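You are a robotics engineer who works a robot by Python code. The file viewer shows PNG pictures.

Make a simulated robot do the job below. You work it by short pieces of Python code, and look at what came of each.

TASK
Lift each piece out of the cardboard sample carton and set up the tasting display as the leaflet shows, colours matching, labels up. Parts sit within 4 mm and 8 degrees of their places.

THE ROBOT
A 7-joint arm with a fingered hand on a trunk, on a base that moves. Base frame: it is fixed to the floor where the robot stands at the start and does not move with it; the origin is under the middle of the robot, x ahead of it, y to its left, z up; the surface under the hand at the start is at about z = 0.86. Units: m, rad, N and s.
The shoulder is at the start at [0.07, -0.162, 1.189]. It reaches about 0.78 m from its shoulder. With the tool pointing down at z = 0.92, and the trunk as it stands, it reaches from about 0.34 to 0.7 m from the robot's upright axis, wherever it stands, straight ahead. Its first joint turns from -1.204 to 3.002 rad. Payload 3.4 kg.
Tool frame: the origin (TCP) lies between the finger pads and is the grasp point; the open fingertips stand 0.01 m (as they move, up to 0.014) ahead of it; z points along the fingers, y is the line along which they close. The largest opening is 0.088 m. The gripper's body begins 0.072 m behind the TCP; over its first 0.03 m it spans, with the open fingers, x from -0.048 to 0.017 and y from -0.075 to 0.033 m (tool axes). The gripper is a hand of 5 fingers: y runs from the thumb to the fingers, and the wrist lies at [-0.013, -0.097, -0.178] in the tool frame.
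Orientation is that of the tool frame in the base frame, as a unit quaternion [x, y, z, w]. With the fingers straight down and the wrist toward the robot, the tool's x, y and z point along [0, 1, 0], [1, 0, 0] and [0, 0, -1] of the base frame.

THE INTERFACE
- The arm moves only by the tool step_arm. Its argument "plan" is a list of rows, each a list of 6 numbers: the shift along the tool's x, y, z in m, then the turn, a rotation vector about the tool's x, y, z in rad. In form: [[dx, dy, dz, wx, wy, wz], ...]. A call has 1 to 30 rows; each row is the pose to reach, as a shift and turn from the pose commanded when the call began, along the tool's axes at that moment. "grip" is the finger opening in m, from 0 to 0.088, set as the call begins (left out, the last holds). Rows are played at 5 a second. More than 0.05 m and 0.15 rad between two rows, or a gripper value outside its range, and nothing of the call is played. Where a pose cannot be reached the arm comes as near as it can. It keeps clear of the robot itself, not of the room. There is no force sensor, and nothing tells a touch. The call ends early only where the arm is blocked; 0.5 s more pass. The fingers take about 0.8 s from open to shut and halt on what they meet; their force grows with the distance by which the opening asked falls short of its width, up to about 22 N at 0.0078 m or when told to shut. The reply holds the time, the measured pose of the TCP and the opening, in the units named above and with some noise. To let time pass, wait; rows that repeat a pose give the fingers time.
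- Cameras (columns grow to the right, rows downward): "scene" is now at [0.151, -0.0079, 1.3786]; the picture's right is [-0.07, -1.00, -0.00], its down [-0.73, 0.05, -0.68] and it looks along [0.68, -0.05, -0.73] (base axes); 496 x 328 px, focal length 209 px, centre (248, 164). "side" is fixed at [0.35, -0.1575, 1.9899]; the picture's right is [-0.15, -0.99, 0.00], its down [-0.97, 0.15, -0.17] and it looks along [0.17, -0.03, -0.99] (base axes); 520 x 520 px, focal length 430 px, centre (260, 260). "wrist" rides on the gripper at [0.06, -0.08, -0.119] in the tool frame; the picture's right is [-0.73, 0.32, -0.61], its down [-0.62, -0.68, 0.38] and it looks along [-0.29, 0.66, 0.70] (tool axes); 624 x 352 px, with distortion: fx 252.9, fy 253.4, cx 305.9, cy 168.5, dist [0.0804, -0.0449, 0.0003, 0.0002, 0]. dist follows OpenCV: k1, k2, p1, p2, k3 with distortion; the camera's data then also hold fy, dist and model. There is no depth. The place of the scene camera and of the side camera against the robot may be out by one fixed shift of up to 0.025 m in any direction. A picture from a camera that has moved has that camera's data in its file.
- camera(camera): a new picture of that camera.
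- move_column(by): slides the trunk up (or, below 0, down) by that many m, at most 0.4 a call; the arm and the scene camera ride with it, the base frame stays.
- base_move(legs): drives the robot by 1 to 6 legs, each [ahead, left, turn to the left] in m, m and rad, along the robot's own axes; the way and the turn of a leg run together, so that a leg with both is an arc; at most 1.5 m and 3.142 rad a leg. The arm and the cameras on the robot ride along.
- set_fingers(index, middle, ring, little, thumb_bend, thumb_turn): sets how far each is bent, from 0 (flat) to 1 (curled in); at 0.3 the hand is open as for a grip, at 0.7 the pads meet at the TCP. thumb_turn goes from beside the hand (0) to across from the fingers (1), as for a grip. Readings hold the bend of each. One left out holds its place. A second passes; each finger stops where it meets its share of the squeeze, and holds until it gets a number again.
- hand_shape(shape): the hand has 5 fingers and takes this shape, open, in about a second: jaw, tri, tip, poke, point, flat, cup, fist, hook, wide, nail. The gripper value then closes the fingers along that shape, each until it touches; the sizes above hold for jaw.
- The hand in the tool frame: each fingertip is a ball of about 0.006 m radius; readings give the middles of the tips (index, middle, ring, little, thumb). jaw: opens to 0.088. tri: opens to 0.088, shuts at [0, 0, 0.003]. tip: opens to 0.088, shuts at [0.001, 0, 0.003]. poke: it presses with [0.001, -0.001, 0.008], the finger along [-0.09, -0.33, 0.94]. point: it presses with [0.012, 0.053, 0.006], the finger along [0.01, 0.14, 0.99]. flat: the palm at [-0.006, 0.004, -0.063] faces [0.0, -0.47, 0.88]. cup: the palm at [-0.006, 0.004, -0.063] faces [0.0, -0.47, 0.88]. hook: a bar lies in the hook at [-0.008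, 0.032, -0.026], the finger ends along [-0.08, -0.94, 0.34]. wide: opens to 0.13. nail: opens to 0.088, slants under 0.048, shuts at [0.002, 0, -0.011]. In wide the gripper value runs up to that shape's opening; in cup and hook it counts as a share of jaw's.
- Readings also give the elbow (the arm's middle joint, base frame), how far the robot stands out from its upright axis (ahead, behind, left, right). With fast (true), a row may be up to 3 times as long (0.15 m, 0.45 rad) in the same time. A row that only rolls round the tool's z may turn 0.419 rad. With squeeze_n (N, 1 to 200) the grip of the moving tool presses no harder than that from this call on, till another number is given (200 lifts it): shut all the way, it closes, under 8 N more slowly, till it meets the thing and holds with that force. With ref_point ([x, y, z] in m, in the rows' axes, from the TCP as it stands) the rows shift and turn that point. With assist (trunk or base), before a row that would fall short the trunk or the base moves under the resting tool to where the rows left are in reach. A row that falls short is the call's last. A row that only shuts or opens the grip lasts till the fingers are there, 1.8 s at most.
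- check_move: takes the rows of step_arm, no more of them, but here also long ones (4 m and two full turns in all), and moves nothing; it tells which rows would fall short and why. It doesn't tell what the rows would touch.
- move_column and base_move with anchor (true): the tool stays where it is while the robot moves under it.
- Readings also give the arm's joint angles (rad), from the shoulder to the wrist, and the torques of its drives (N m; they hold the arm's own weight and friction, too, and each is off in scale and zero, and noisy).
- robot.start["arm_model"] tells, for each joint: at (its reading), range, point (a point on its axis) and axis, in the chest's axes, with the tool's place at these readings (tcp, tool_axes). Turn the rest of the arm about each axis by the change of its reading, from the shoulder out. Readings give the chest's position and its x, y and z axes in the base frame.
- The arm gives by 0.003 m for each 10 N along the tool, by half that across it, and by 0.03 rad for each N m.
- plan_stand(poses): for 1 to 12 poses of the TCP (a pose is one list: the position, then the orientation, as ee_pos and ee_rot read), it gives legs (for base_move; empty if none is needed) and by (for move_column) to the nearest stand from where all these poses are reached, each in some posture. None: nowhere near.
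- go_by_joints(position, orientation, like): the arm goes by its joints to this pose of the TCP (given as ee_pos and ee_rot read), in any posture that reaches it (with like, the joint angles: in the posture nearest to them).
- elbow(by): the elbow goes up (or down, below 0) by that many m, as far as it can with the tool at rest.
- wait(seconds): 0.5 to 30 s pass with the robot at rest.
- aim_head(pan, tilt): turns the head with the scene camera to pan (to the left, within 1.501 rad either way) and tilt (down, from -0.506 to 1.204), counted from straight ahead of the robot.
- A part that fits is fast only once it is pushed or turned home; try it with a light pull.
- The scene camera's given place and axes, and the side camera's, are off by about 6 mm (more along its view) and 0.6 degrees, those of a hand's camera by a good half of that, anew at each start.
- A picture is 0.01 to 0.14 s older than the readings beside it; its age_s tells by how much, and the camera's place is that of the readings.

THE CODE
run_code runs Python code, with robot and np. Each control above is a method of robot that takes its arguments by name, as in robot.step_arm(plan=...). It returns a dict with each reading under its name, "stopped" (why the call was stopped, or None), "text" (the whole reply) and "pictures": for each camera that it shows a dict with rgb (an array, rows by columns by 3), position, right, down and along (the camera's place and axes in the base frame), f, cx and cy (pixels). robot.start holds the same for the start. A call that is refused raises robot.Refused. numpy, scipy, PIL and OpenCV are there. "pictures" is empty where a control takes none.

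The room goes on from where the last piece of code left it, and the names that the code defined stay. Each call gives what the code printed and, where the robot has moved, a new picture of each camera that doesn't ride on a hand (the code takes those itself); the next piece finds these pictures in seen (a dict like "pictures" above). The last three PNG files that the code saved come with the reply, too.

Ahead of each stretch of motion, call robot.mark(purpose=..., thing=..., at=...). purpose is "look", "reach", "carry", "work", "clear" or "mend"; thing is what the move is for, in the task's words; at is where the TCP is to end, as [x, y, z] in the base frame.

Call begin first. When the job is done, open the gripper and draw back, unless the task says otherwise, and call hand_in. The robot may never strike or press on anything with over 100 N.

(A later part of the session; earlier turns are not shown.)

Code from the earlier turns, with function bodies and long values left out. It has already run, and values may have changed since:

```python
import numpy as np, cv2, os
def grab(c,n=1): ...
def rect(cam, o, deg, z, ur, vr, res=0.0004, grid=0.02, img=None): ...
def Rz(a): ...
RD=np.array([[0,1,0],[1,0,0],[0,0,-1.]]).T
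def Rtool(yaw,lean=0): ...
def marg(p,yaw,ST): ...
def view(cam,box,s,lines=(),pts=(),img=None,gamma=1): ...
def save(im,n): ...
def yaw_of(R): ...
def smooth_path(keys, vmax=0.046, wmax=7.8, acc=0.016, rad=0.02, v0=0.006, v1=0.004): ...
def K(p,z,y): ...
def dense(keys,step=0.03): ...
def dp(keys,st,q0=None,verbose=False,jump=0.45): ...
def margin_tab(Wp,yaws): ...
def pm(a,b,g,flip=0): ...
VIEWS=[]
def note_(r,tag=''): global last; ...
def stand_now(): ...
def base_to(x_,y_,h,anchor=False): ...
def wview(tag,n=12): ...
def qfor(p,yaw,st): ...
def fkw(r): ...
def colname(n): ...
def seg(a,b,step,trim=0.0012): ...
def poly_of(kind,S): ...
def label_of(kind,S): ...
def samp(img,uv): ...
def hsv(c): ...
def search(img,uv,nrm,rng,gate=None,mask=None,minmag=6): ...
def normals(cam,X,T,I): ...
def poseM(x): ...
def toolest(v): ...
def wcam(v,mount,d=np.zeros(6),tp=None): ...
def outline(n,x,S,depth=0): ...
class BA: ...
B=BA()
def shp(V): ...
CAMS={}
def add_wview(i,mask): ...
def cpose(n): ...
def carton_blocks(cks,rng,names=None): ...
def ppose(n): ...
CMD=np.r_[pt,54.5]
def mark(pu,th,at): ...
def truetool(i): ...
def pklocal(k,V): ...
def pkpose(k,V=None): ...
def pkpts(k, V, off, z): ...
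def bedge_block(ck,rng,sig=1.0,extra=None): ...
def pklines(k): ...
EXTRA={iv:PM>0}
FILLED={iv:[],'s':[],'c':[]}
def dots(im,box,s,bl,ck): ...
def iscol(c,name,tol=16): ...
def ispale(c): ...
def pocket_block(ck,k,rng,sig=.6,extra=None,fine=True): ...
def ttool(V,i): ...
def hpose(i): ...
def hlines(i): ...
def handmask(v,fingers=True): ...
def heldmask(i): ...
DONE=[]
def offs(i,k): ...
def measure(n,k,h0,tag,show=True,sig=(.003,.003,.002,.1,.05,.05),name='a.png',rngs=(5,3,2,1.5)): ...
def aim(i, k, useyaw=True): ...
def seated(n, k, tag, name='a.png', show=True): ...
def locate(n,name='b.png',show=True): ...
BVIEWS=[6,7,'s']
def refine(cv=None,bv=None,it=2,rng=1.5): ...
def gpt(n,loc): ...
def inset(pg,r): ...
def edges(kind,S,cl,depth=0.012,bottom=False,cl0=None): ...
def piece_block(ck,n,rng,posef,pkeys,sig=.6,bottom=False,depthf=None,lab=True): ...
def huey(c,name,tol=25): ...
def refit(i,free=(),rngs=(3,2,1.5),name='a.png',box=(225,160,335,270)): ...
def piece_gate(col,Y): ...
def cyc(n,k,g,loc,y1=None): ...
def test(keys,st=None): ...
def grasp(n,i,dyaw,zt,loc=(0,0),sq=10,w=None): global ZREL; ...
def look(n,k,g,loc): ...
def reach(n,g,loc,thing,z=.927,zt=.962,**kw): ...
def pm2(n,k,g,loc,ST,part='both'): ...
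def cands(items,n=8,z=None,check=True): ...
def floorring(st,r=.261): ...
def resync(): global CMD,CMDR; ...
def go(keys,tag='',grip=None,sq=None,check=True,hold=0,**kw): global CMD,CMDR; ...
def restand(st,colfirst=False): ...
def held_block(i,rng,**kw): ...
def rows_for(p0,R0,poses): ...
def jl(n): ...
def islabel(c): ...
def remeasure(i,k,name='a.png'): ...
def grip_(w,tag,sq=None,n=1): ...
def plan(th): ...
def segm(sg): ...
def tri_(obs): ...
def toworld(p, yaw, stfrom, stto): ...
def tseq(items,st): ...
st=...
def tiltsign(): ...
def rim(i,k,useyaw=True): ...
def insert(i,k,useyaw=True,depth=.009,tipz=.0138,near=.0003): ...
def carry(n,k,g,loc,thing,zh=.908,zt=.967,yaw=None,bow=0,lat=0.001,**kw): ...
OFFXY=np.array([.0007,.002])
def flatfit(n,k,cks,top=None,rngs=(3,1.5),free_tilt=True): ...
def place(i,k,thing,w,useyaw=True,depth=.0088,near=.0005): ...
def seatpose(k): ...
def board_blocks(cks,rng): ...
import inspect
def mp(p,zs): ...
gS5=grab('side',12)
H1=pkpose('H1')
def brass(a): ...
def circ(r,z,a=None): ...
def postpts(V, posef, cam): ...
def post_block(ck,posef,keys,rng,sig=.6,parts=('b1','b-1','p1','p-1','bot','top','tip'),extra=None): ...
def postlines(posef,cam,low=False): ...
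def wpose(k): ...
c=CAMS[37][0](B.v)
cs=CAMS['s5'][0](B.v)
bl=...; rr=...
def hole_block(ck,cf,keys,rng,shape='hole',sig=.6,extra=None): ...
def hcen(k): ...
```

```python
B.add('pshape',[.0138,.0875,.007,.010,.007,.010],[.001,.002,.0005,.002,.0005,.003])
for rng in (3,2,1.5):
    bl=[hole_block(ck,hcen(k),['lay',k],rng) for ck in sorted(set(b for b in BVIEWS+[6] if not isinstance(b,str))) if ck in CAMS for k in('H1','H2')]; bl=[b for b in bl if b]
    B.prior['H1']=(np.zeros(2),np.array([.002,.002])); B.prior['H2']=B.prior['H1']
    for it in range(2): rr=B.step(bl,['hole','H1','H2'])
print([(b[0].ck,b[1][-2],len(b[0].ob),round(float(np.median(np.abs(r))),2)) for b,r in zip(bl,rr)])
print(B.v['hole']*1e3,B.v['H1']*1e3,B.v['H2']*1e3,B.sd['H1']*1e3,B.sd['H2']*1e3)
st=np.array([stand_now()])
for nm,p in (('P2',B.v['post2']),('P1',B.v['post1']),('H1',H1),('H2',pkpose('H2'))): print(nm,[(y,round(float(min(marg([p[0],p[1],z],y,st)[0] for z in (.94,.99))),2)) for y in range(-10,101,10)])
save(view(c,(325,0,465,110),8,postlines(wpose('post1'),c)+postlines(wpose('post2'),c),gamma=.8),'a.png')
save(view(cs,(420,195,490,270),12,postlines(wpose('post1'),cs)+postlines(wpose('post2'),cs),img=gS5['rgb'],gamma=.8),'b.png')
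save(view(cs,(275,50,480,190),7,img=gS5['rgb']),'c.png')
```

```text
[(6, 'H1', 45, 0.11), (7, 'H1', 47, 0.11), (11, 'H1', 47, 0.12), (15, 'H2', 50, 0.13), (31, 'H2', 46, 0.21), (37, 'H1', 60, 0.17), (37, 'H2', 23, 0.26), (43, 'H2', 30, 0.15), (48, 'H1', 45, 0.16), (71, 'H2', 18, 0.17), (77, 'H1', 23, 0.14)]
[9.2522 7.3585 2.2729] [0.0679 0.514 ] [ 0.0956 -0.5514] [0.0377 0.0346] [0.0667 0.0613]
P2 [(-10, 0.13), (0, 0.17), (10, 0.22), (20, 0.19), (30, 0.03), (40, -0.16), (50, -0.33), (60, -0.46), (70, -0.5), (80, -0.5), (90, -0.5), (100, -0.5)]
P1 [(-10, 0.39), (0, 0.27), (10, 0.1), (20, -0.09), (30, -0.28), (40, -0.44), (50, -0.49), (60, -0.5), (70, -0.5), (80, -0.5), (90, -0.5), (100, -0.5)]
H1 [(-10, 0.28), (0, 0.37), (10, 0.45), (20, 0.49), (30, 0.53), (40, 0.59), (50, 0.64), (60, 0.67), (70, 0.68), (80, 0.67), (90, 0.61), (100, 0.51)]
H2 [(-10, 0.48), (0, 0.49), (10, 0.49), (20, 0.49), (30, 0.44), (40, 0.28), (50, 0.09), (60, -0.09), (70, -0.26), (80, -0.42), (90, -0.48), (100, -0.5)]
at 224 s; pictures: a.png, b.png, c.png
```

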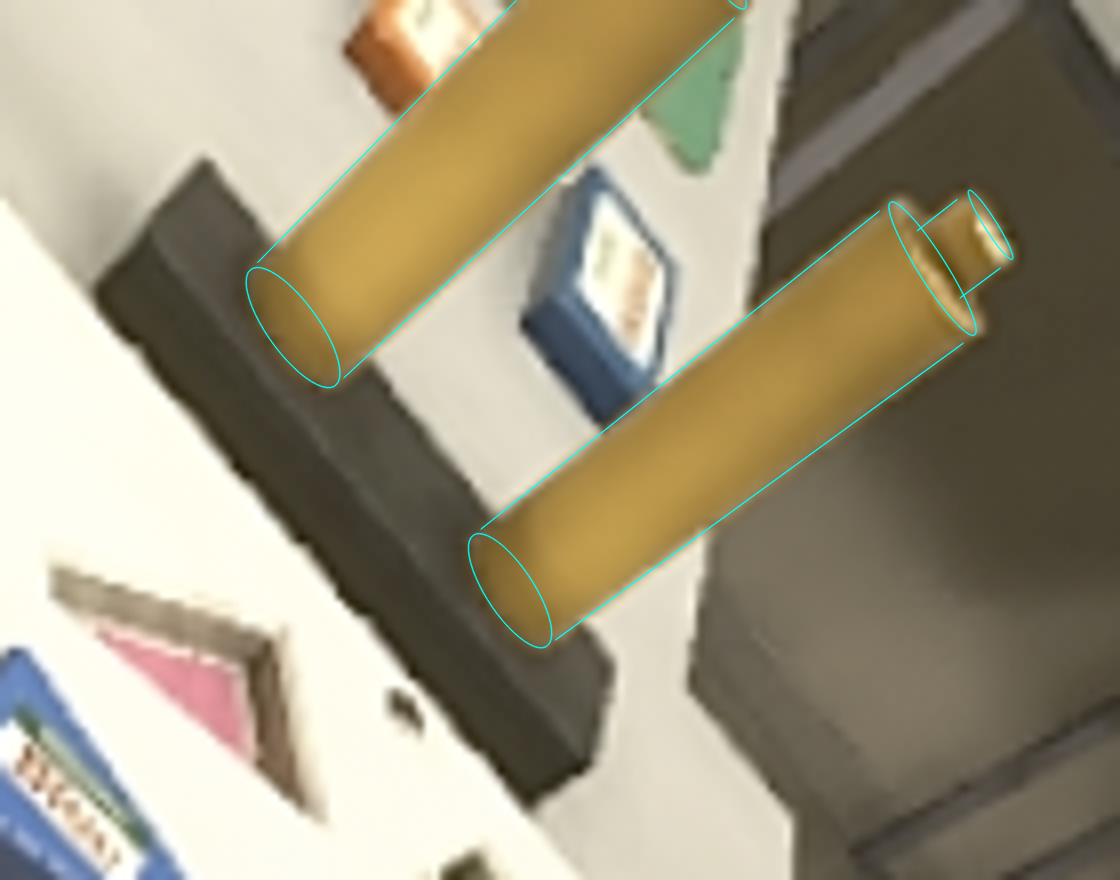

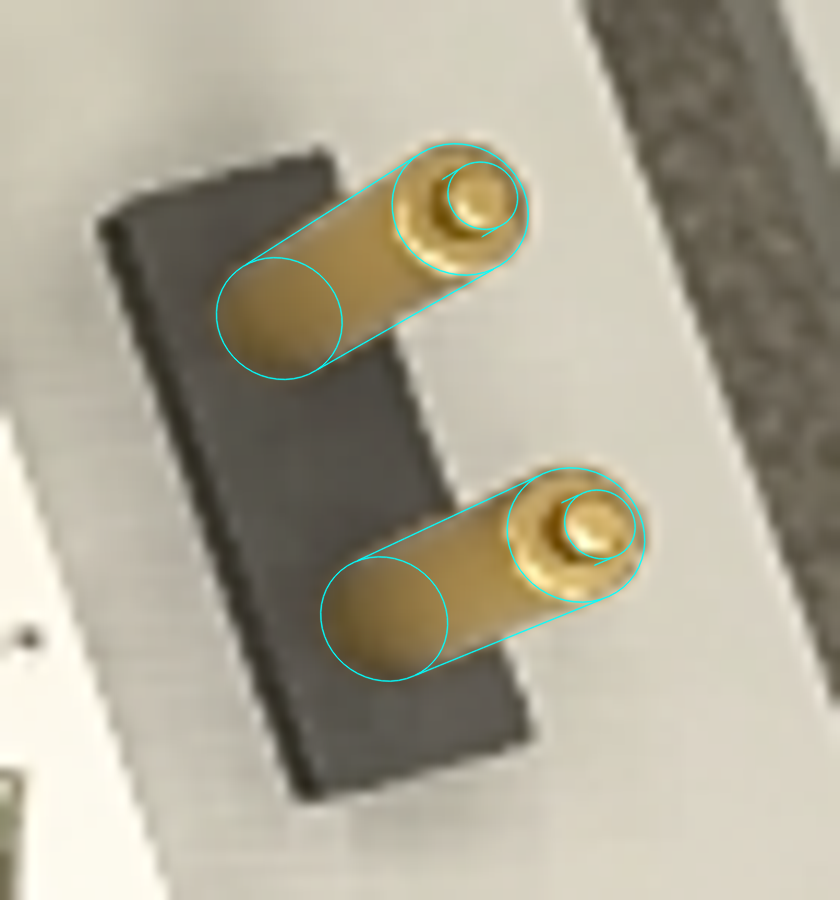

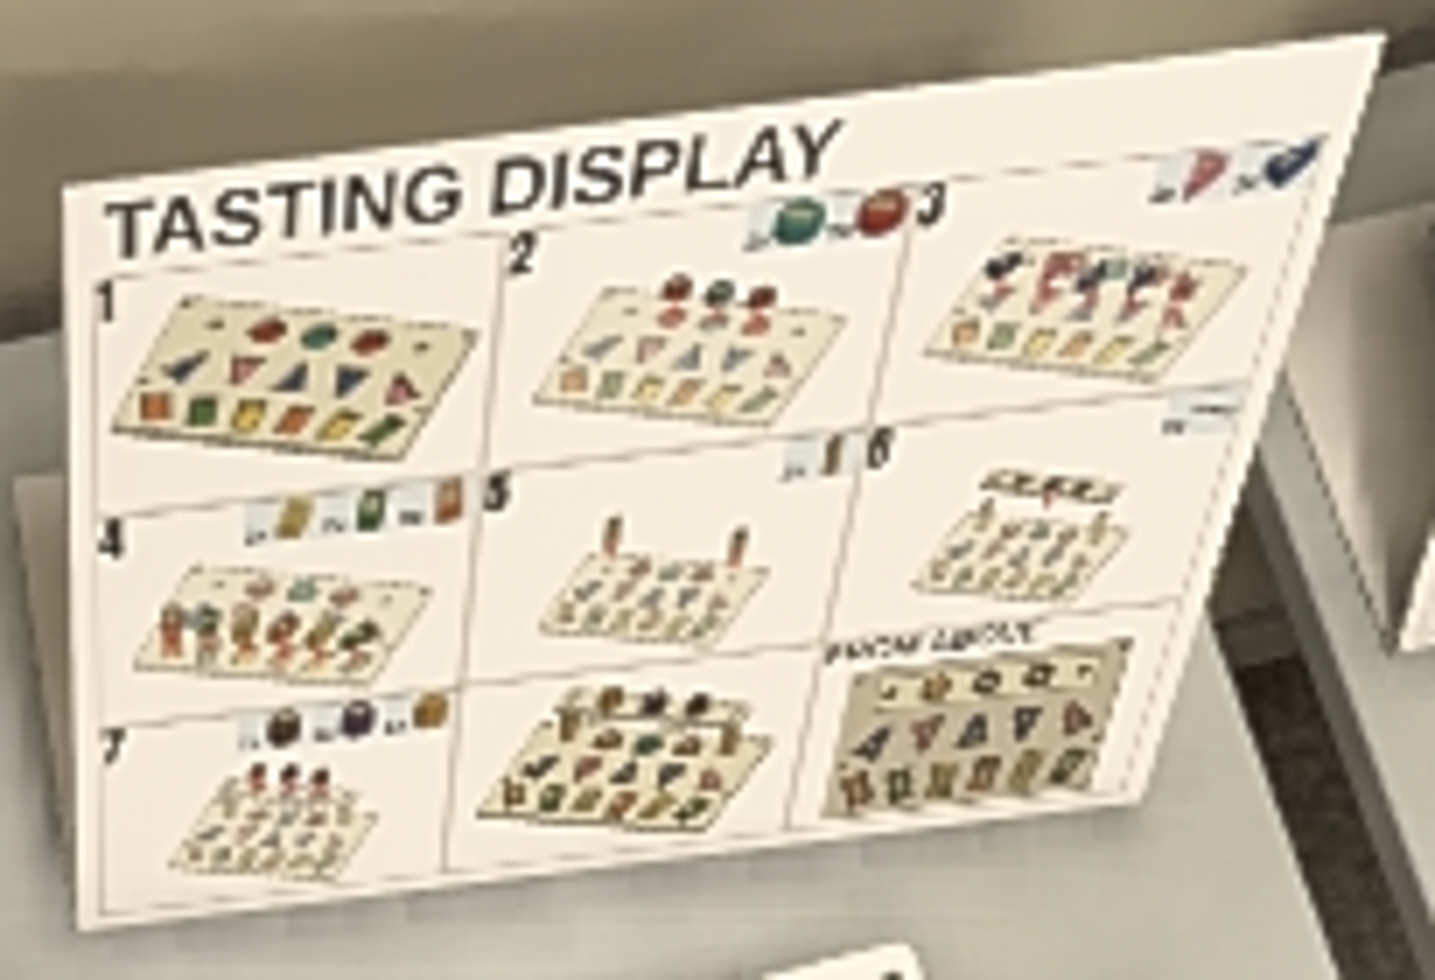

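```python
B.v['lay'][8]=.1493; B.prior['lay'][0][8]=.1493; B.add('H1',[0.0001,0],[.0003,.0003]); B.add('H2',[0.0001,0],[.0003,.0003])
p=B.v['post2']; mark('reach','post',[p[0],p[1],.942])
keys=[[CMD[0],CMD[1],.997,CMD[3]-12],[p[0],p[1],.997,15],[p[0],p[1],.987,15]]
keys=[[CMD[0],CMD[1],.93,CMD[3]],[CMD[0],CMD[1]+.005,.997,55],[p[0],p[1],.997,15],[p[0],p[1],.987,15]]
Kp=smooth_path([CMD]+keys,rad=[.015,.03,.01]); print(np.round(Kp,3))
print(robot.check_move(plan=rows_for(CMD[:3],Rtool(CMD[3]),[(k[:3],Rtool(k[3])) for k in Kp]))['text'][:300])
```

```text
[[ 0.435 -0.58   0.899 73.328]
 [ 0.435 -0.58   0.926 72.73 ]
 [ 0.435 -0.578  0.956 66.268]
 [ 0.435 -0.577  0.982 59.013]
 [ 0.44  -0.587  0.994 51.758]
 [ 0.447 -0.605  0.997 44.504]
 [ 0.456 -0.626  0.997 37.249]
 [ 0.464 -0.647  0.997 29.995]
 [ 0.472 -0.665  0.997 23.614]
 [ 0.478 -0.678  0.997 18.876]
 [ 0.481 -0.687  0.995 15.781]
 [ 0.482 -0.69   0.987 15.   ]]
every row is in reach
fingertips at the last pose, as now bent (base frame): [[0.507, -0.674, 0.984], [0.511, -0.69, 0.984], [0.482, -0.711, 1.036], [0.485, -0.72, 1.042], [0.456, -0.696, 0.985]]
at 224 s; pictures: scene, side
```

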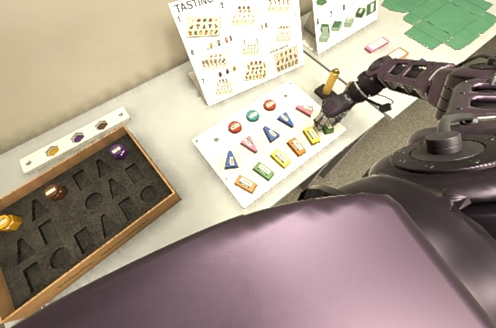

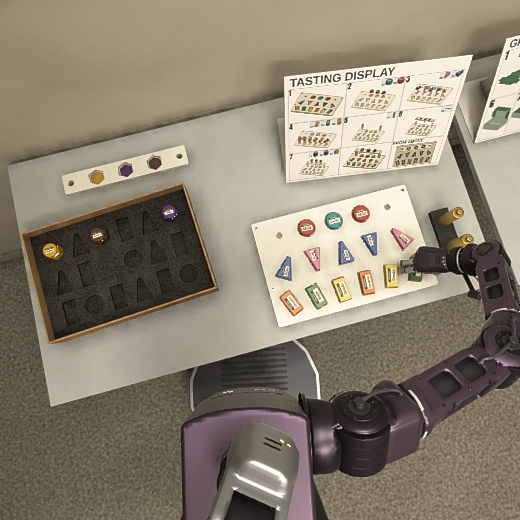

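```python
go(keys,'hover',rad=[.015,.03,.01])
def locpost(k,names,free=(),tag='hover'):
    v=wview(tag+' '+k); i=len(VIEWS)-1; v['cmd']=CMD.copy(); add_wview(i,handmask(v)); FILLED[i]=list(DONE)
    B.prior['d%d'%i]=(np.zeros(6),np.array([.0015,.0015,.001]+[.002]*3))
    for rng in (5,3,2,1.5):
        bl=[post_block(i,wpose(m),[m],rng,parts=('b1','b-1','bot','top')) for m in names]; bl=[b for b in bl if b]
        for it in range(2): rr=B.step(bl,['d%d'%i]+list(free),c=max(1,rng/2))
    off=ttool(B.v,i)[0]-CMD[:3]; print(f'view {i}: d',np.round(B.v['d%d'%i]*1e3,1),'true-cmd',np.round(off*1e3,1),[(len(b[0].ob),round(float(np.median(np.abs(r))),2)) for b,r in zip(bl,rr)])
    c=CAMS[i][0](B.v); box=(100,60,420,352); save(dots(view(c,box,3.5,sum([postlines(wpose(m),c) for m in names],[]),gamma=.8),box,3.5,bl,i),'a.png'); return i
i=locpost('post2',['post1','post2'])
```

```text
hover: t=227.0 p=[ 0.4831 -0.6881  0.9874] yaw=15.11 tilt=[0.23 0.11] w=0.0412 q=[ 0.66  1.43 -1.1   1.06  2.35 -0.77 -1.19] stop=None
   rows 12 ee-cmd [1.  1.5 0.4] fk-cmd [-0.7  0.1  1.4] dyaw 0.21 chest z 1.3194
view 81: d [-1.3  0.8  0.4  0.3  0.7 -2.5] true-cmd [-1.2  1.8  1.5] [(41, 0.35), (69, 1.15)]
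at 227 s; pictures: scene, side, a.png
```

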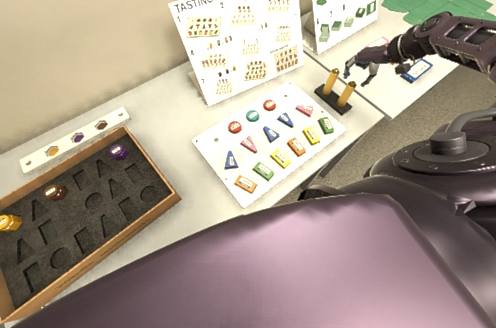

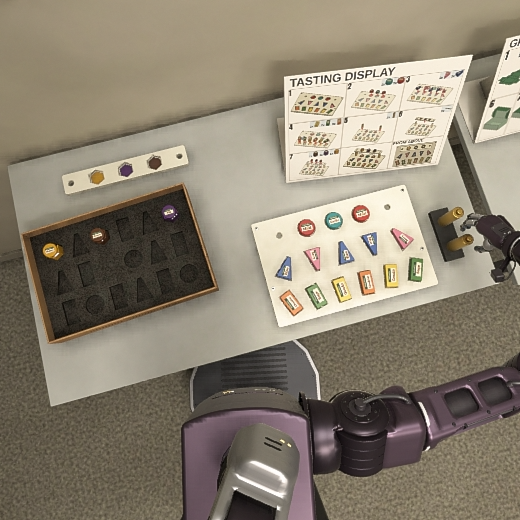

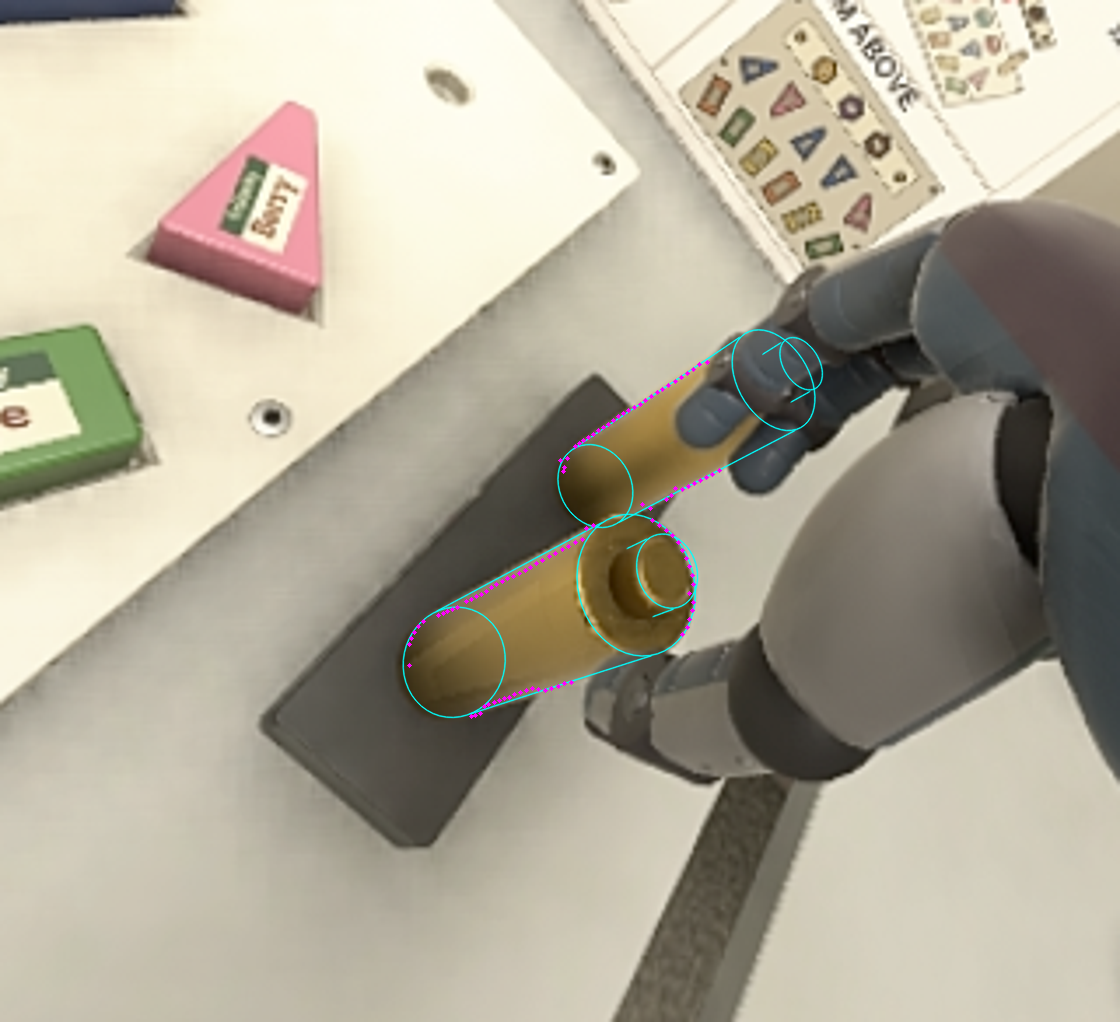

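```python
def fitboard(i,holes=('H1','H2'),sg=(.0015,.002)):
    B.prior['d%d'%i]=(np.zeros(6),np.array([sg[0]]*3+[sg[1]]*3))
    for rng in (4,2,1.5):
        bb=board_blocks([i],rng)+[b for b in [hole_block(i,hcen(k),[k],rng) for k in holes] if b]
        for it in range(2): rr=B.step(bb,['d%d'%i],c=max(1,rng/2))
    print(f'  board fit view {i}: d',np.round(B.v['d%d'%i]*1e3,1),'sd',np.round(B.sd['d%d'%i][:3]*1e3,2),'n',sum(len(b[0].ob) for b in bb),'res',np.round(np.median(np.abs(np.concatenate(rr))),2),'true-cmd',np.round((ttool(B.v,i)[0]-VIEWS[i]['cmd'][:3])*1e3,1)); return bb
B.v['d%d'%i][:]=0; bb=fitboard(i)
c=CAMS[i][0](B.v); box=(200,140,350,280)
save(np.concatenate([view(c,box,5,gamma=.7),view(c,box,5,postlines(wpose('post1'),c)+postlines(wpose('post2'),c),gamma=.7)],1),'a.png')
save(dots(view(c,(0,0,624,352),2.2),(0,0,624,352),2.2,bb,i),'b.png')
```

```text
board fit view 81: d [ 0.3  0.2  0.2  0.6 -0.5  2.6] sd [0.31 0.3  0.53] n 452 res 0.26 true-cmd [0.4 1.2 1.2]
at 227 s; pictures: a.png, b.png
```

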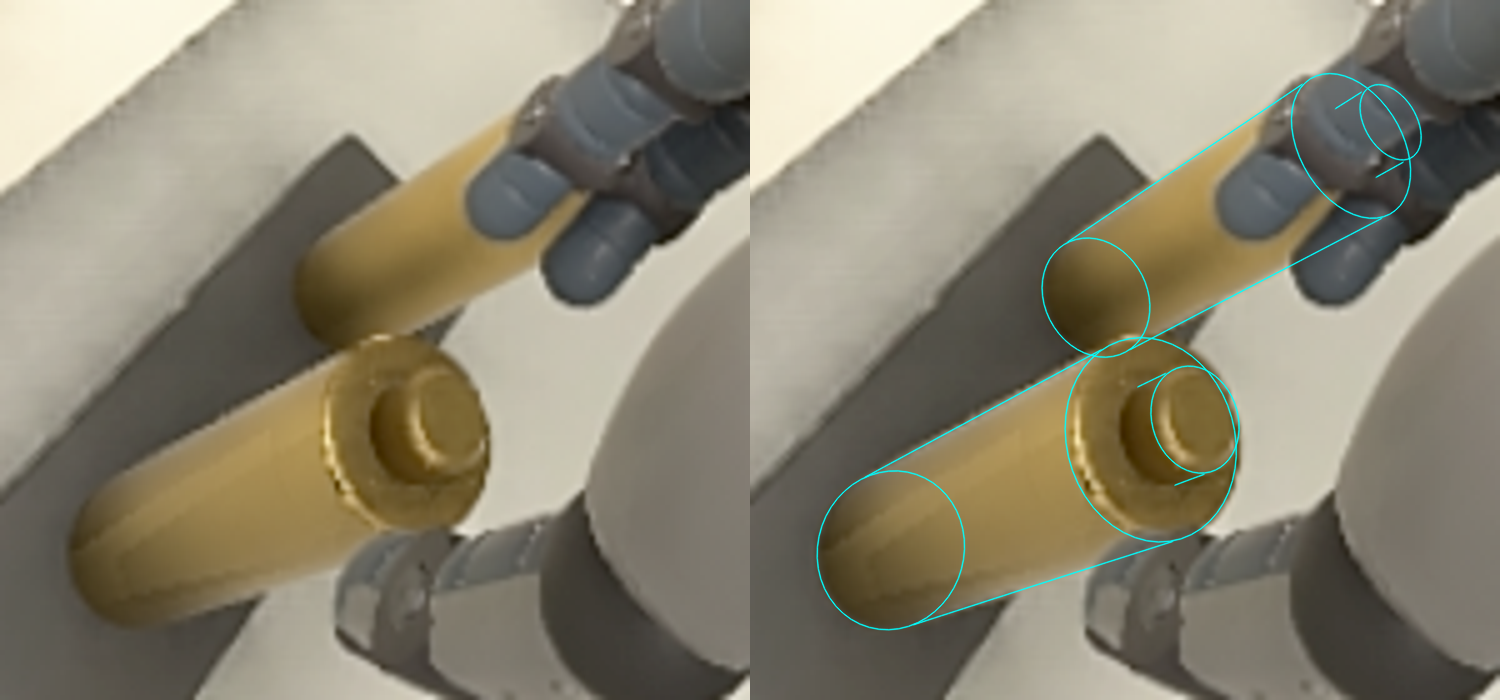

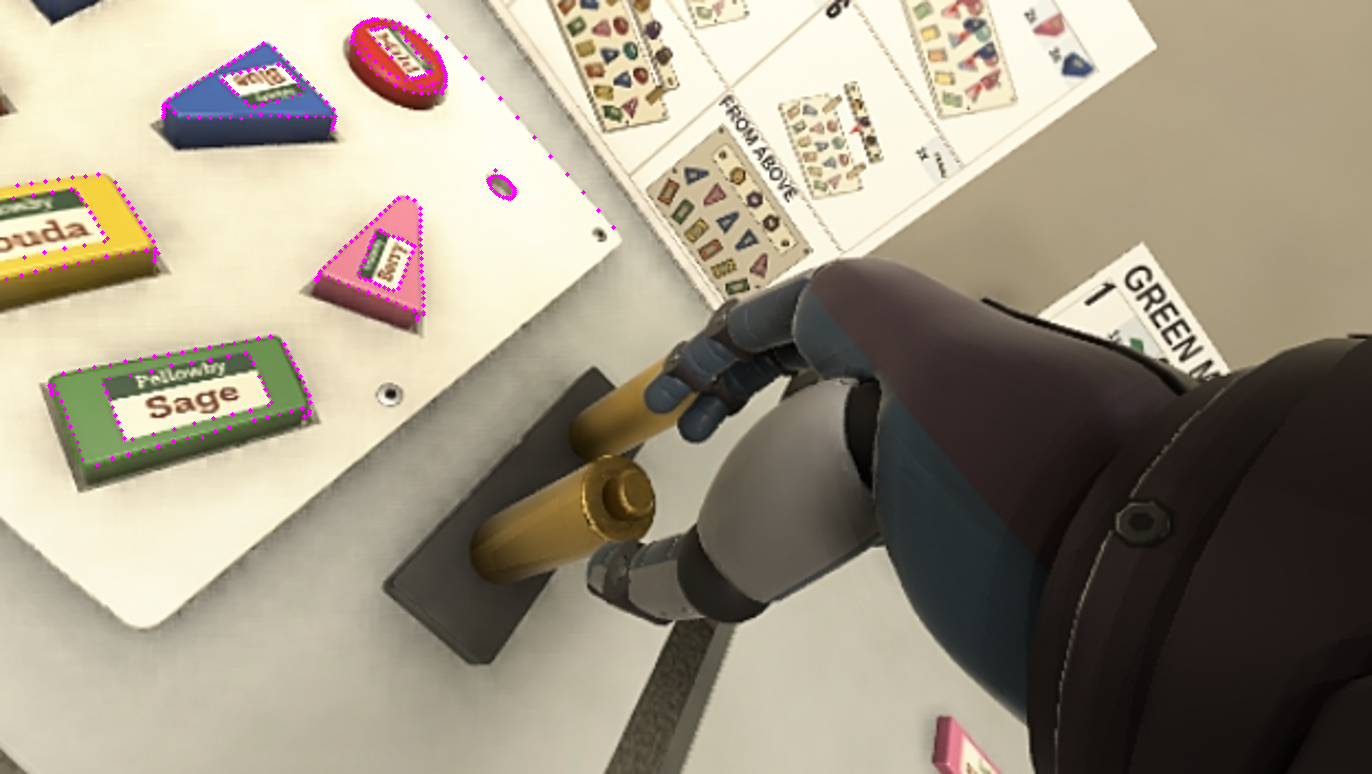

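```python
def post_block(ck,posef,keys,rng,sig=.6,parts=('b1','b-1','bot','top'),extra=None):
    camf,cks,img,mask=CAMS[ck]
    if extra is not None: mask=extra if mask is None else mask|extra
    def model(V):
        cam=camf(V); o=postpts(V,posef,cam); return cam,[np.concatenate([o[k][j] for k in parts]) for j in range(3)]
    cam,(X,T,I)=model(B.v); uv,nr=normals(cam,X,T,I)
    def gate(a,b):
        ha,hb=hsv(a),hsv(b); return (ha[...,0]>22)&(ha[...,0]<55)&(ha[...,1]>.14)&(hb[...,1]<.36)&(ha[...,1]>hb[...,1]-.02)
    ob,ok=search(img,uv,nr,rng,gate,mask,minmag=7)
    if ok.sum()<5: return None
    ob,nr=ob[ok],nr[ok]
    def f(V):
        cam,(X,_,_)=model(V); return ((cam.proj(X[ok])-ob)*nr).sum(1)
    f.ob=ob; f.ck=ck; f.n='post'
    return (f,cks+keys+['pshape'],sig)
B.add('pshape',[.014,.0875,.007,.0095,.007,.010],[.0005,.002,.0005,.002,.0005,.003])
for rng in (2,1.5,1.5):
    bl=[post_block(ck,wpose(k),[k],rng,sig=.6 if ck==81 else 1.2) for ck in (37,38,39,'s5',81) for k in ('post1','post2')]; bl=[b for b in bl if b]
    for it in range(2): rr=B.step(bl+bb,['pshape','post1','post2','d81'])
print([(b[0].ck,len(b[0].ob),round(float(np.median(np.abs(r))),2)) for b,r in zip(bl,rr)])
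for k in ('pshape','post1','post2','d81'): print(k,np.round(B.v[k]*1e3,1),np.round(B.sd[k]*1e3,2))
c=CAMS[i][0](B.v); save(dots(view(c,box,7,postlines(wpose('post1'),c)+postlines(wpose('post2'),c),gamma=.7),box,7,bl,i),'a.png')
print(ttool(B.v,i)[0]-CMD[:3])
```

```text
[(37, 58, 0.25), (37, 49, 0.25), (38, 49, 0.12), (38, 55, 0.18), (39, 41, 0.19), (39, 48, 0.23), ('s5', 100, 0.09), ('s5', 100, 0.23), (81, 55, 0.22), (81, 79, 0.11)]
pshape [13.9 88.9  7.   9.5  7.  10. ] [0.06 0.55 0.5  2.   0.5  3.  ]
post1 [ 551.7 -682.   963.3    1.6    0.1] [0.23 0.29 0.68 3.18 3.31]
post2 [ 482.3 -689.3  963.4   -0.6   -0. ] [0.25 0.3  0.5  2.61 3.23]
d81 [ 0.1  0.3 -0.1  1.2 -1.1  1.7] [0.28 0.27 0.41 1.52 1.52 1.06]
[0.0002 0.0013 0.001 ]
at 227 s; pictures: a.png
```

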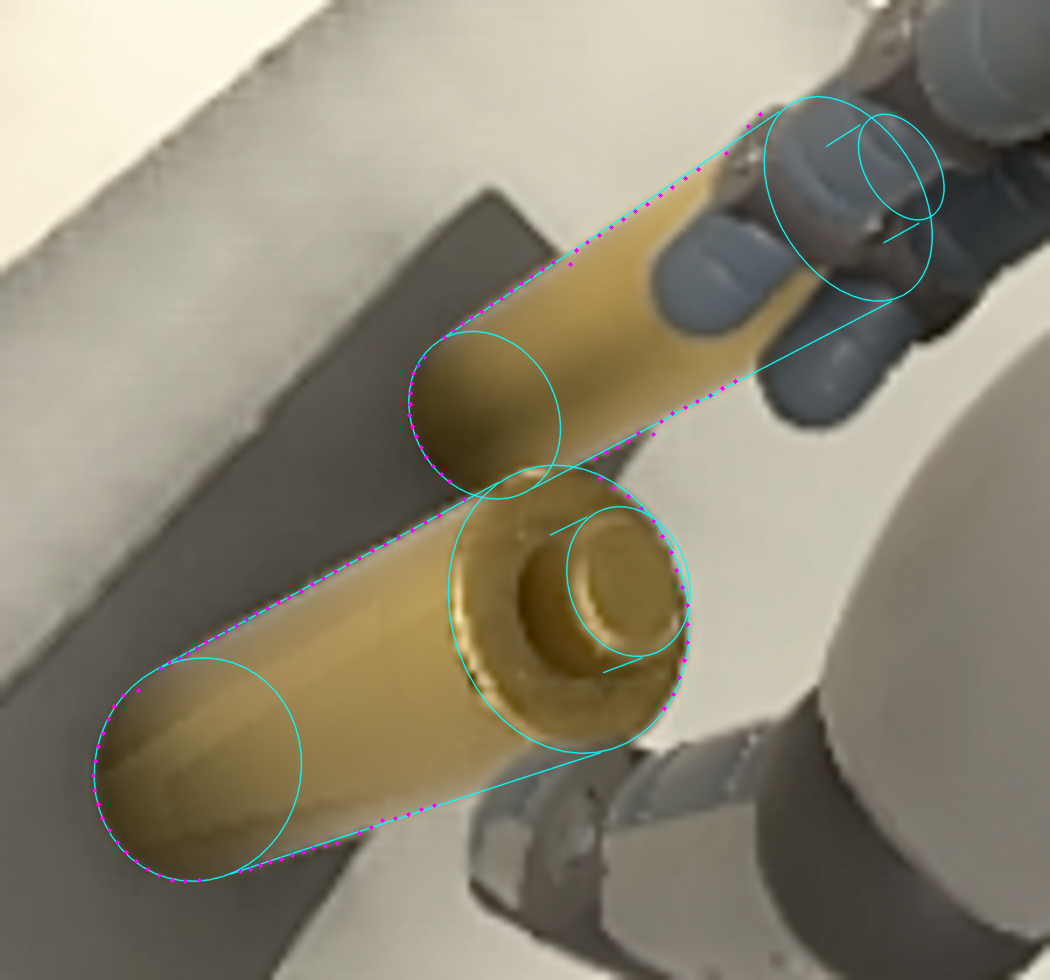

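```python
def post_h(i,h0,sig,parts=('b1','b-1','bot','top'),rngs=(4,2,1.5)):
    B.add('h%d'%i,h0,sig)
    for rng in rngs:
        bl=[post_block(i,hpose(i),['h%d'%i],rng,parts=parts)]
        for it in range(2): rr=B.step(bl,['h%d'%i],c=max(1,rng/2))
    print('  held post h',np.round(B.v['h%d'%i][:3]*1e3,2),'tilt',np.round(np.degrees(B.v['h%d'%i][4:]),2),'sd',np.round(B.sd['h%d'%i][:3]*1e3,2),np.round(np.degrees(B.sd['h%d'%i][4:]),2),'n',len(rr[0]),'res',np.round(np.median(np.abs(rr[0])),2)); return bl
def newview(tag,fingers=True):
    v=wview(tag); i=len(VIEWS)-1; v['cmd']=CMD.copy(); add_wview(i,handmask(v,fingers)); FILLED[i]=list(DONE); return i
def postmask(i):
    c=CAMS[i][0](B.v); p,R=hpose(i)(B.v); Rb,L=B.v['pshape'][:2]; M=np.zeros((352,624),np.uint8)
    X=np.r_[circ(Rb+.002,.003),circ(Rb+.002,-L),circ(.009,-L-.013),circ(.009,.012)]@R.T+p
    cv2.fillConvexPoly(M,cv2.convexHull(np.round(c.proj(X)).astype(np.int32)),1); return M>0
def showpost(i,bl,lines=(),box=(200,140,360,300),s=4.6,name='a.png',low=True):
    c=CAMS[i][0](B.v); save(np.concatenate([view(c,box,s,gamma=.8),dots(view(c,box,s,postlines(hpose(i),c,low)+list(lines),gamma=.8),box,s,bl,i)],1),name)
def grasp_post(k,i):
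    p=B.v[k]; off=ttool(B.v,i)[0]-VIEWS[i]['cmd'][:3]; t=np.r_[p[:2],p[2]-.020]-off
    go([np.r_[t+[0,0,.028],CMD[3]],np.r_[t,CMD[3]]],'down',vmax=.016,rad=.005)
    grip_(0,'shut',22)
    j=newview(k+' gripped'); fitboard(j)
    tp,tR=ttool(B.v,j); h=(tR@RD.T).T@(p[:3]-tp)
    bl=post_h(j,np.r_[h,0,0,0],[.002,.002,.0005,1e-5,.02,.02]); showpost(j,bl)
    pw,Rw=hpose(j)(B.v); print('  world',np.round((pw-p[:3])*1e3,2),'axis tilt',np.round(np.degrees(Rw[:2,2]),2)); return j
j=grasp_post('post2',i)
```

```text
down: t=228.1 p=[ 0.4823 -0.6892  0.9438] yaw=15.11 tilt=[0.23 0.11] w=0.0412 q=[ 0.59  1.32 -1.07  0.92  2.41 -0.76 -1.32] stop=None
   rows 4 ee-cmd [0.3 1.4 1.4] fk-cmd [-0.7  0.2  1.2] dyaw 0.2 chest z 1.3194
shut: t=229.6 p=[ 0.4823 -0.689   0.9436] yaw=15.11 tilt=[0.23 0.11] w=0.0173 q=[ 0.59  1.32 -1.07  0.92  2.41 -0.76 -1.32] stop=None
   tips [[6.9, 14.1, 3.7], [-9.0, 15.6, 3.1], [-0.6, -17.8, 2.6]] [0.62, 0.62, 0.98, 0.99, 0.59, 1.0]
  board fit view 82: d [ 0.9  0.   0.3  0.5 -1.3  2.9] sd [0.2  0.23 0.44] n 422 res 0.25 true-cmd [0.5 1.3 1.1]
  held post h [-0.87 -0.6  20.02] tilt [-0.31  0.07] sd [1.09 0.66 0.48] [0.47 0.75] n 47 res 0.1
  world [-0.51 -0.74  0.13] axis tilt [-0.24  0.25]
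at 230 s; pictures: scene, side, a.png
```

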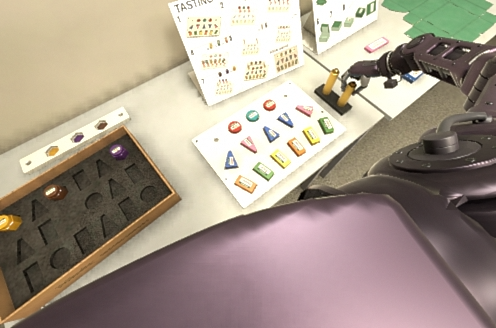

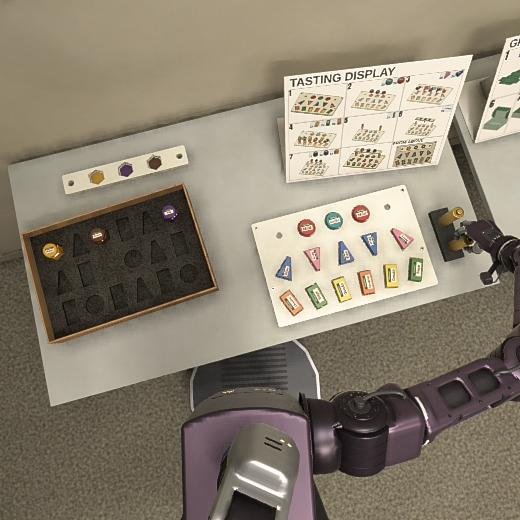

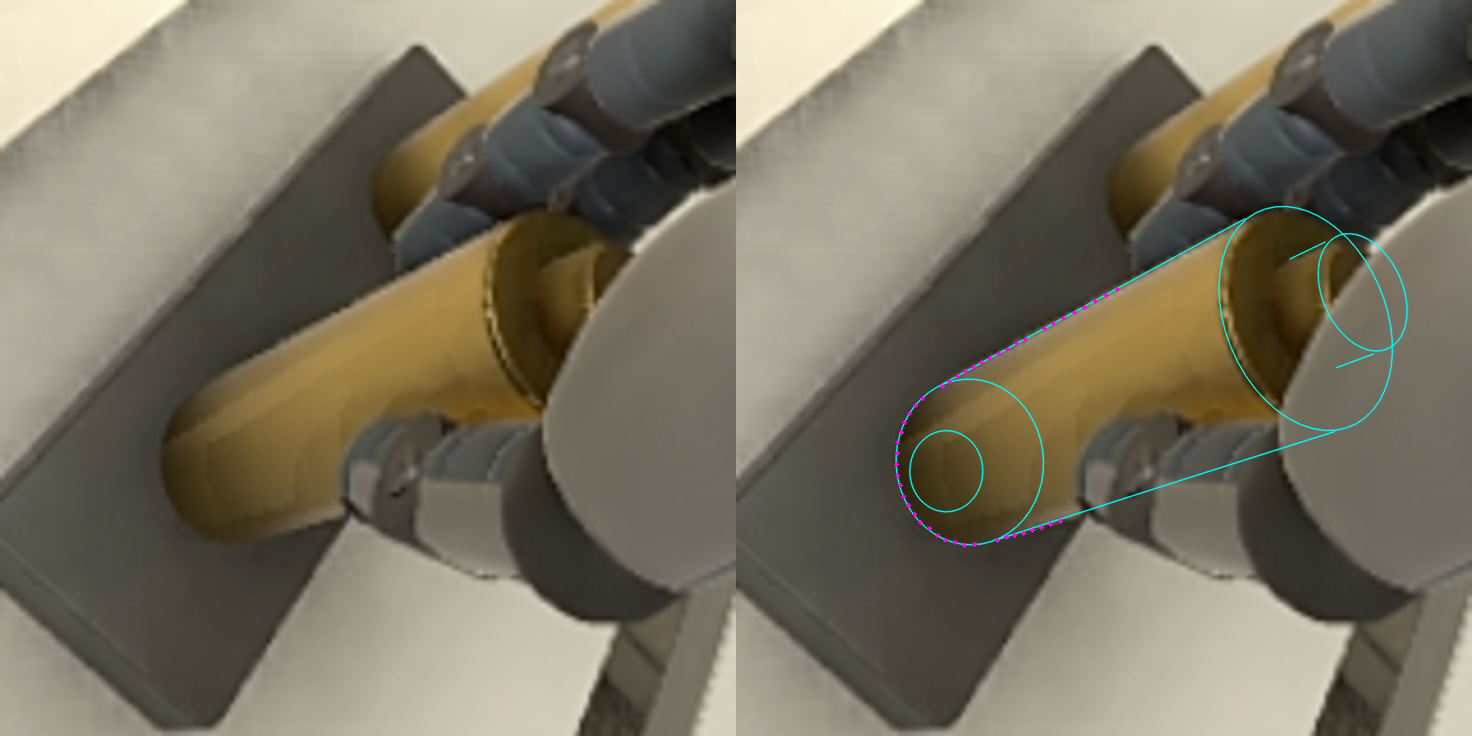

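```python
h1=hcen('H1')(B.v)[0]; mark('carry','post',[h1[0],h1[1],.943])
tq0=np.array(last['joint torques'])
go([CMD+[0,0,.024,0]],'lift',vmax=.008,v0=.003,v1=.006)
print(np.round(np.array(last['joint torques'])-tq0,2))
i=newview('post2 lifted'); fitboard(i); bl=post_h(i,B.v['h%d'%j],[.001,.001,.0003,1e-5,.02,.02]); showpost(i,bl)
gC=grab('scene',12); save(cv2.resize(gC['rgb'][45:125,305:385],None,fx=10,fy=10,interpolation=cv2.INTER_CUBIC),'b.png')
```

```text
lift: t=230.9 p=[ 0.4823 -0.6901  0.9668] yaw=15.11 tilt=[0.23 0.11] w=0.0171 q=[ 0.62  1.38 -1.07  1.    2.37 -0.76 -1.25] stop=None
   rows 4 ee-cmd [0.3 0.5 0.4] fk-cmd [-0.8 -0.4  2. ] dyaw 0.15 chest z 1.3194
[ 0.26  0.43  0.8  -0.07 -0.03 -0.07  0.06]
  board fit view 83: d [ 0.4  1.   0.1  0.7 -0.5  2.6] sd [0.24 0.25 0.48] n 503 res 0.31 true-cmd [0.4 1.1 1.1]
  held post h [-0.76 -0.64 19.99] tilt [-0.69  0.41] sd [0.76 0.56 0.3 ] [0.42 0.53] n 35 res 0.09
at 231 s; pictures: scene, side, a.png, b.png
```

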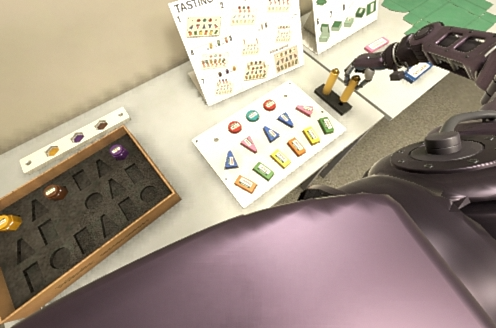

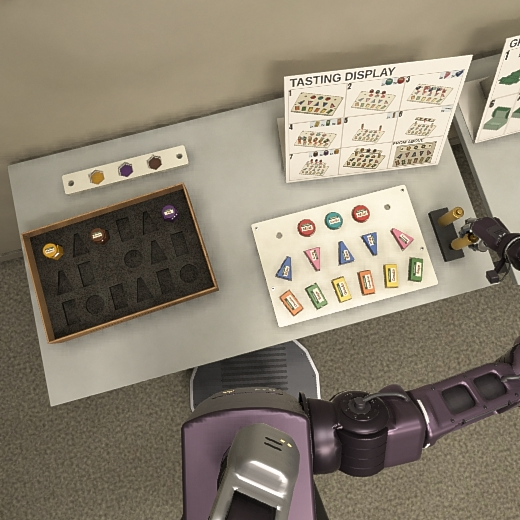

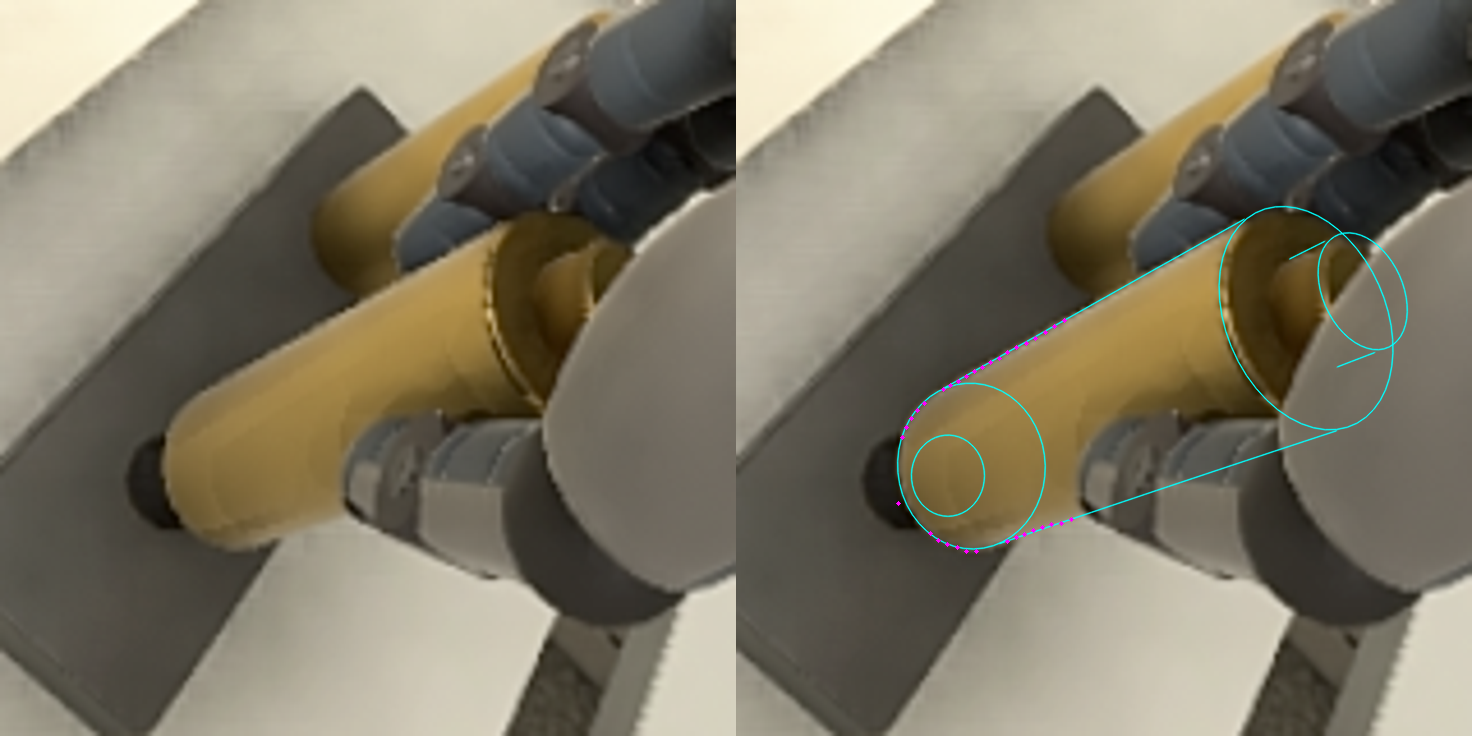

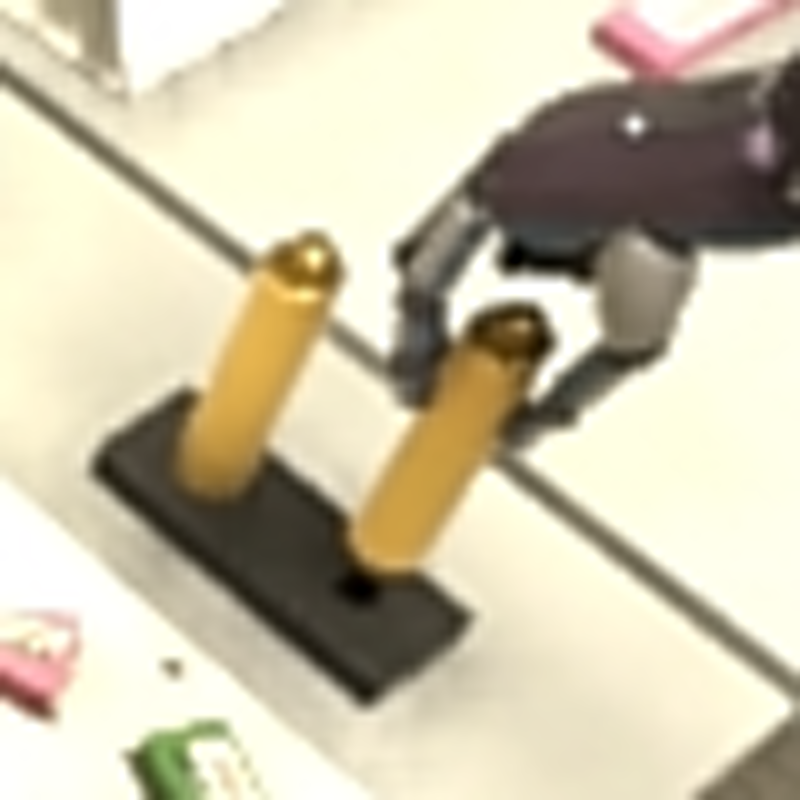

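```python
def post_block(ck,posef,keys,rng,sig=.6,parts=('b1','b-1','bot','top'),extra=None):
    camf,cks,img,mask=CAMS[ck]
    if extra is not None: mask=extra if mask is None else mask|extra
    def model(V):
        cam=camf(V); o=postpts(V,posef,cam); return cam,[np.concatenate([o[k][j] for k in parts]) for j in range(3)]
    cam,(X,T,I)=model(B.v); uv,nr=normals(cam,X,T,I)
    def gate(a,b):
        ha,hb=hsv(a),hsv(b); return (ha[...,0]>22)&(ha[...,0]<55)&(ha[...,1]>.14)&(((hb[...,1]<.36)&(ha[...,1]>hb[...,1]-.02))|((hb[...,2]<.25)&(ha[...,2]>.3)))
    ob,ok=search(img,uv,nr,rng,gate,mask,minmag=7)
    if ok.sum()<5: return None
    ob,nr=ob[ok],nr[ok]
    def f(V):
        cam,(X,_,_)=model(V); return ((cam.proj(X[ok])-ob)*nr).sum(1)
    f.ob=ob; f.ck=ck; f.n='post'
    return (f,cks+keys+['pshape'],sig)
def postfoot(i,ll=.010):
    p,R=hpose(i)(B.v); L=B.v['pshape'][1]; return p+R@[0,0,-L-ll],p+R@[0,0,-L],R[:,2]
def postlook(k,h0,tag,sig=(.0007,.0007,.0003,1e-5,.02,.02),name='a.png'):
    i=newview(tag); bl=post_h(i,h0,sig,rngs=(3,2,1.5)); EXTRA[i]=postmask(i)|handmask(VIEWS[i]); bb=fitboard(i)
    ft,sh,ax=postfoot(i); hc=hcen(k)(B.v)[0]
    print('   hole-foot mm',np.round((hc-ft)*1e3,2),'hole-shoulder',np.round((hc-sh)*1e3,2),'axis tilt',np.round(np.degrees(ax[:2]),2))
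    showpost(i,bl+bb,[(circ(.00925,0)+hc,(0,255,0)),(circ(.00735,-.002)+hc,(0,255,0))],name=name); return i
bl=post_h(i,B.v['h%d'%j],[.001,.001,.0003,1e-5,.02,.02]); hP=B.v['h%d'%i].copy()
def foot_in_hand(h,yaw):
    p,R=poseM(h); return Rz(np.radians(yaw))@(p+R@[0,0,-B.v['pshape'][1]-.010])
y1=60; t=h1-foot_in_hand(hP,y1)-np.r_[OFFXY,.001]; print(t)
go([[CMD[0],CMD[1],.994,CMD[3]],[t[0],t[1],.994,y1],[t[0],t[1],t[2]+.012,y1]],'carry',rad=[.015,.02],vmax=.042,acc=.012)
i=postlook('H1',hP,'post2 over H1')
```

```text
held post h [-0.74 -0.71 20.01] tilt [-0.68  0.37] sd [0.74 0.48 0.3 ] [0.35 0.52] n 49 res 0.08
[ 0.5802 -0.2475  0.9522]
carry: t=235.3 p=[ 0.5811 -0.2489  0.9657] yaw=59.87 tilt=[ 0.22 -0.06] w=0.0167 q=[ 0.91  0.83 -1.26  1.76  1.32 -0.84 -0.35] stop=None
   rows 16 ee-cmd [ 0.9 -1.4  1.5] fk-cmd [-1.1 -1.4  1.1] dyaw -0.16 chest z 1.3183
  held post h [-1.06 -1.57 19.92] tilt [-0.55  0.07] sd [0.56 0.4  0.3 ] [0.3 0.4] n 50 res 0.19
  board fit view 84: d [ 0.   0.2  1.1 -0.2 -0.3  0. ] sd [0.21 0.27 0.43] n 261 res 0.4 true-cmd [ 0.  -1.   2.3]
   hole-foot mm [ -0.27   3.26 -13.22] hole-shoulder [ -0.16   3.18 -23.22] axis tilt [-0.64  0.43]
at 235 s; pictures: scene, side, a.png
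```

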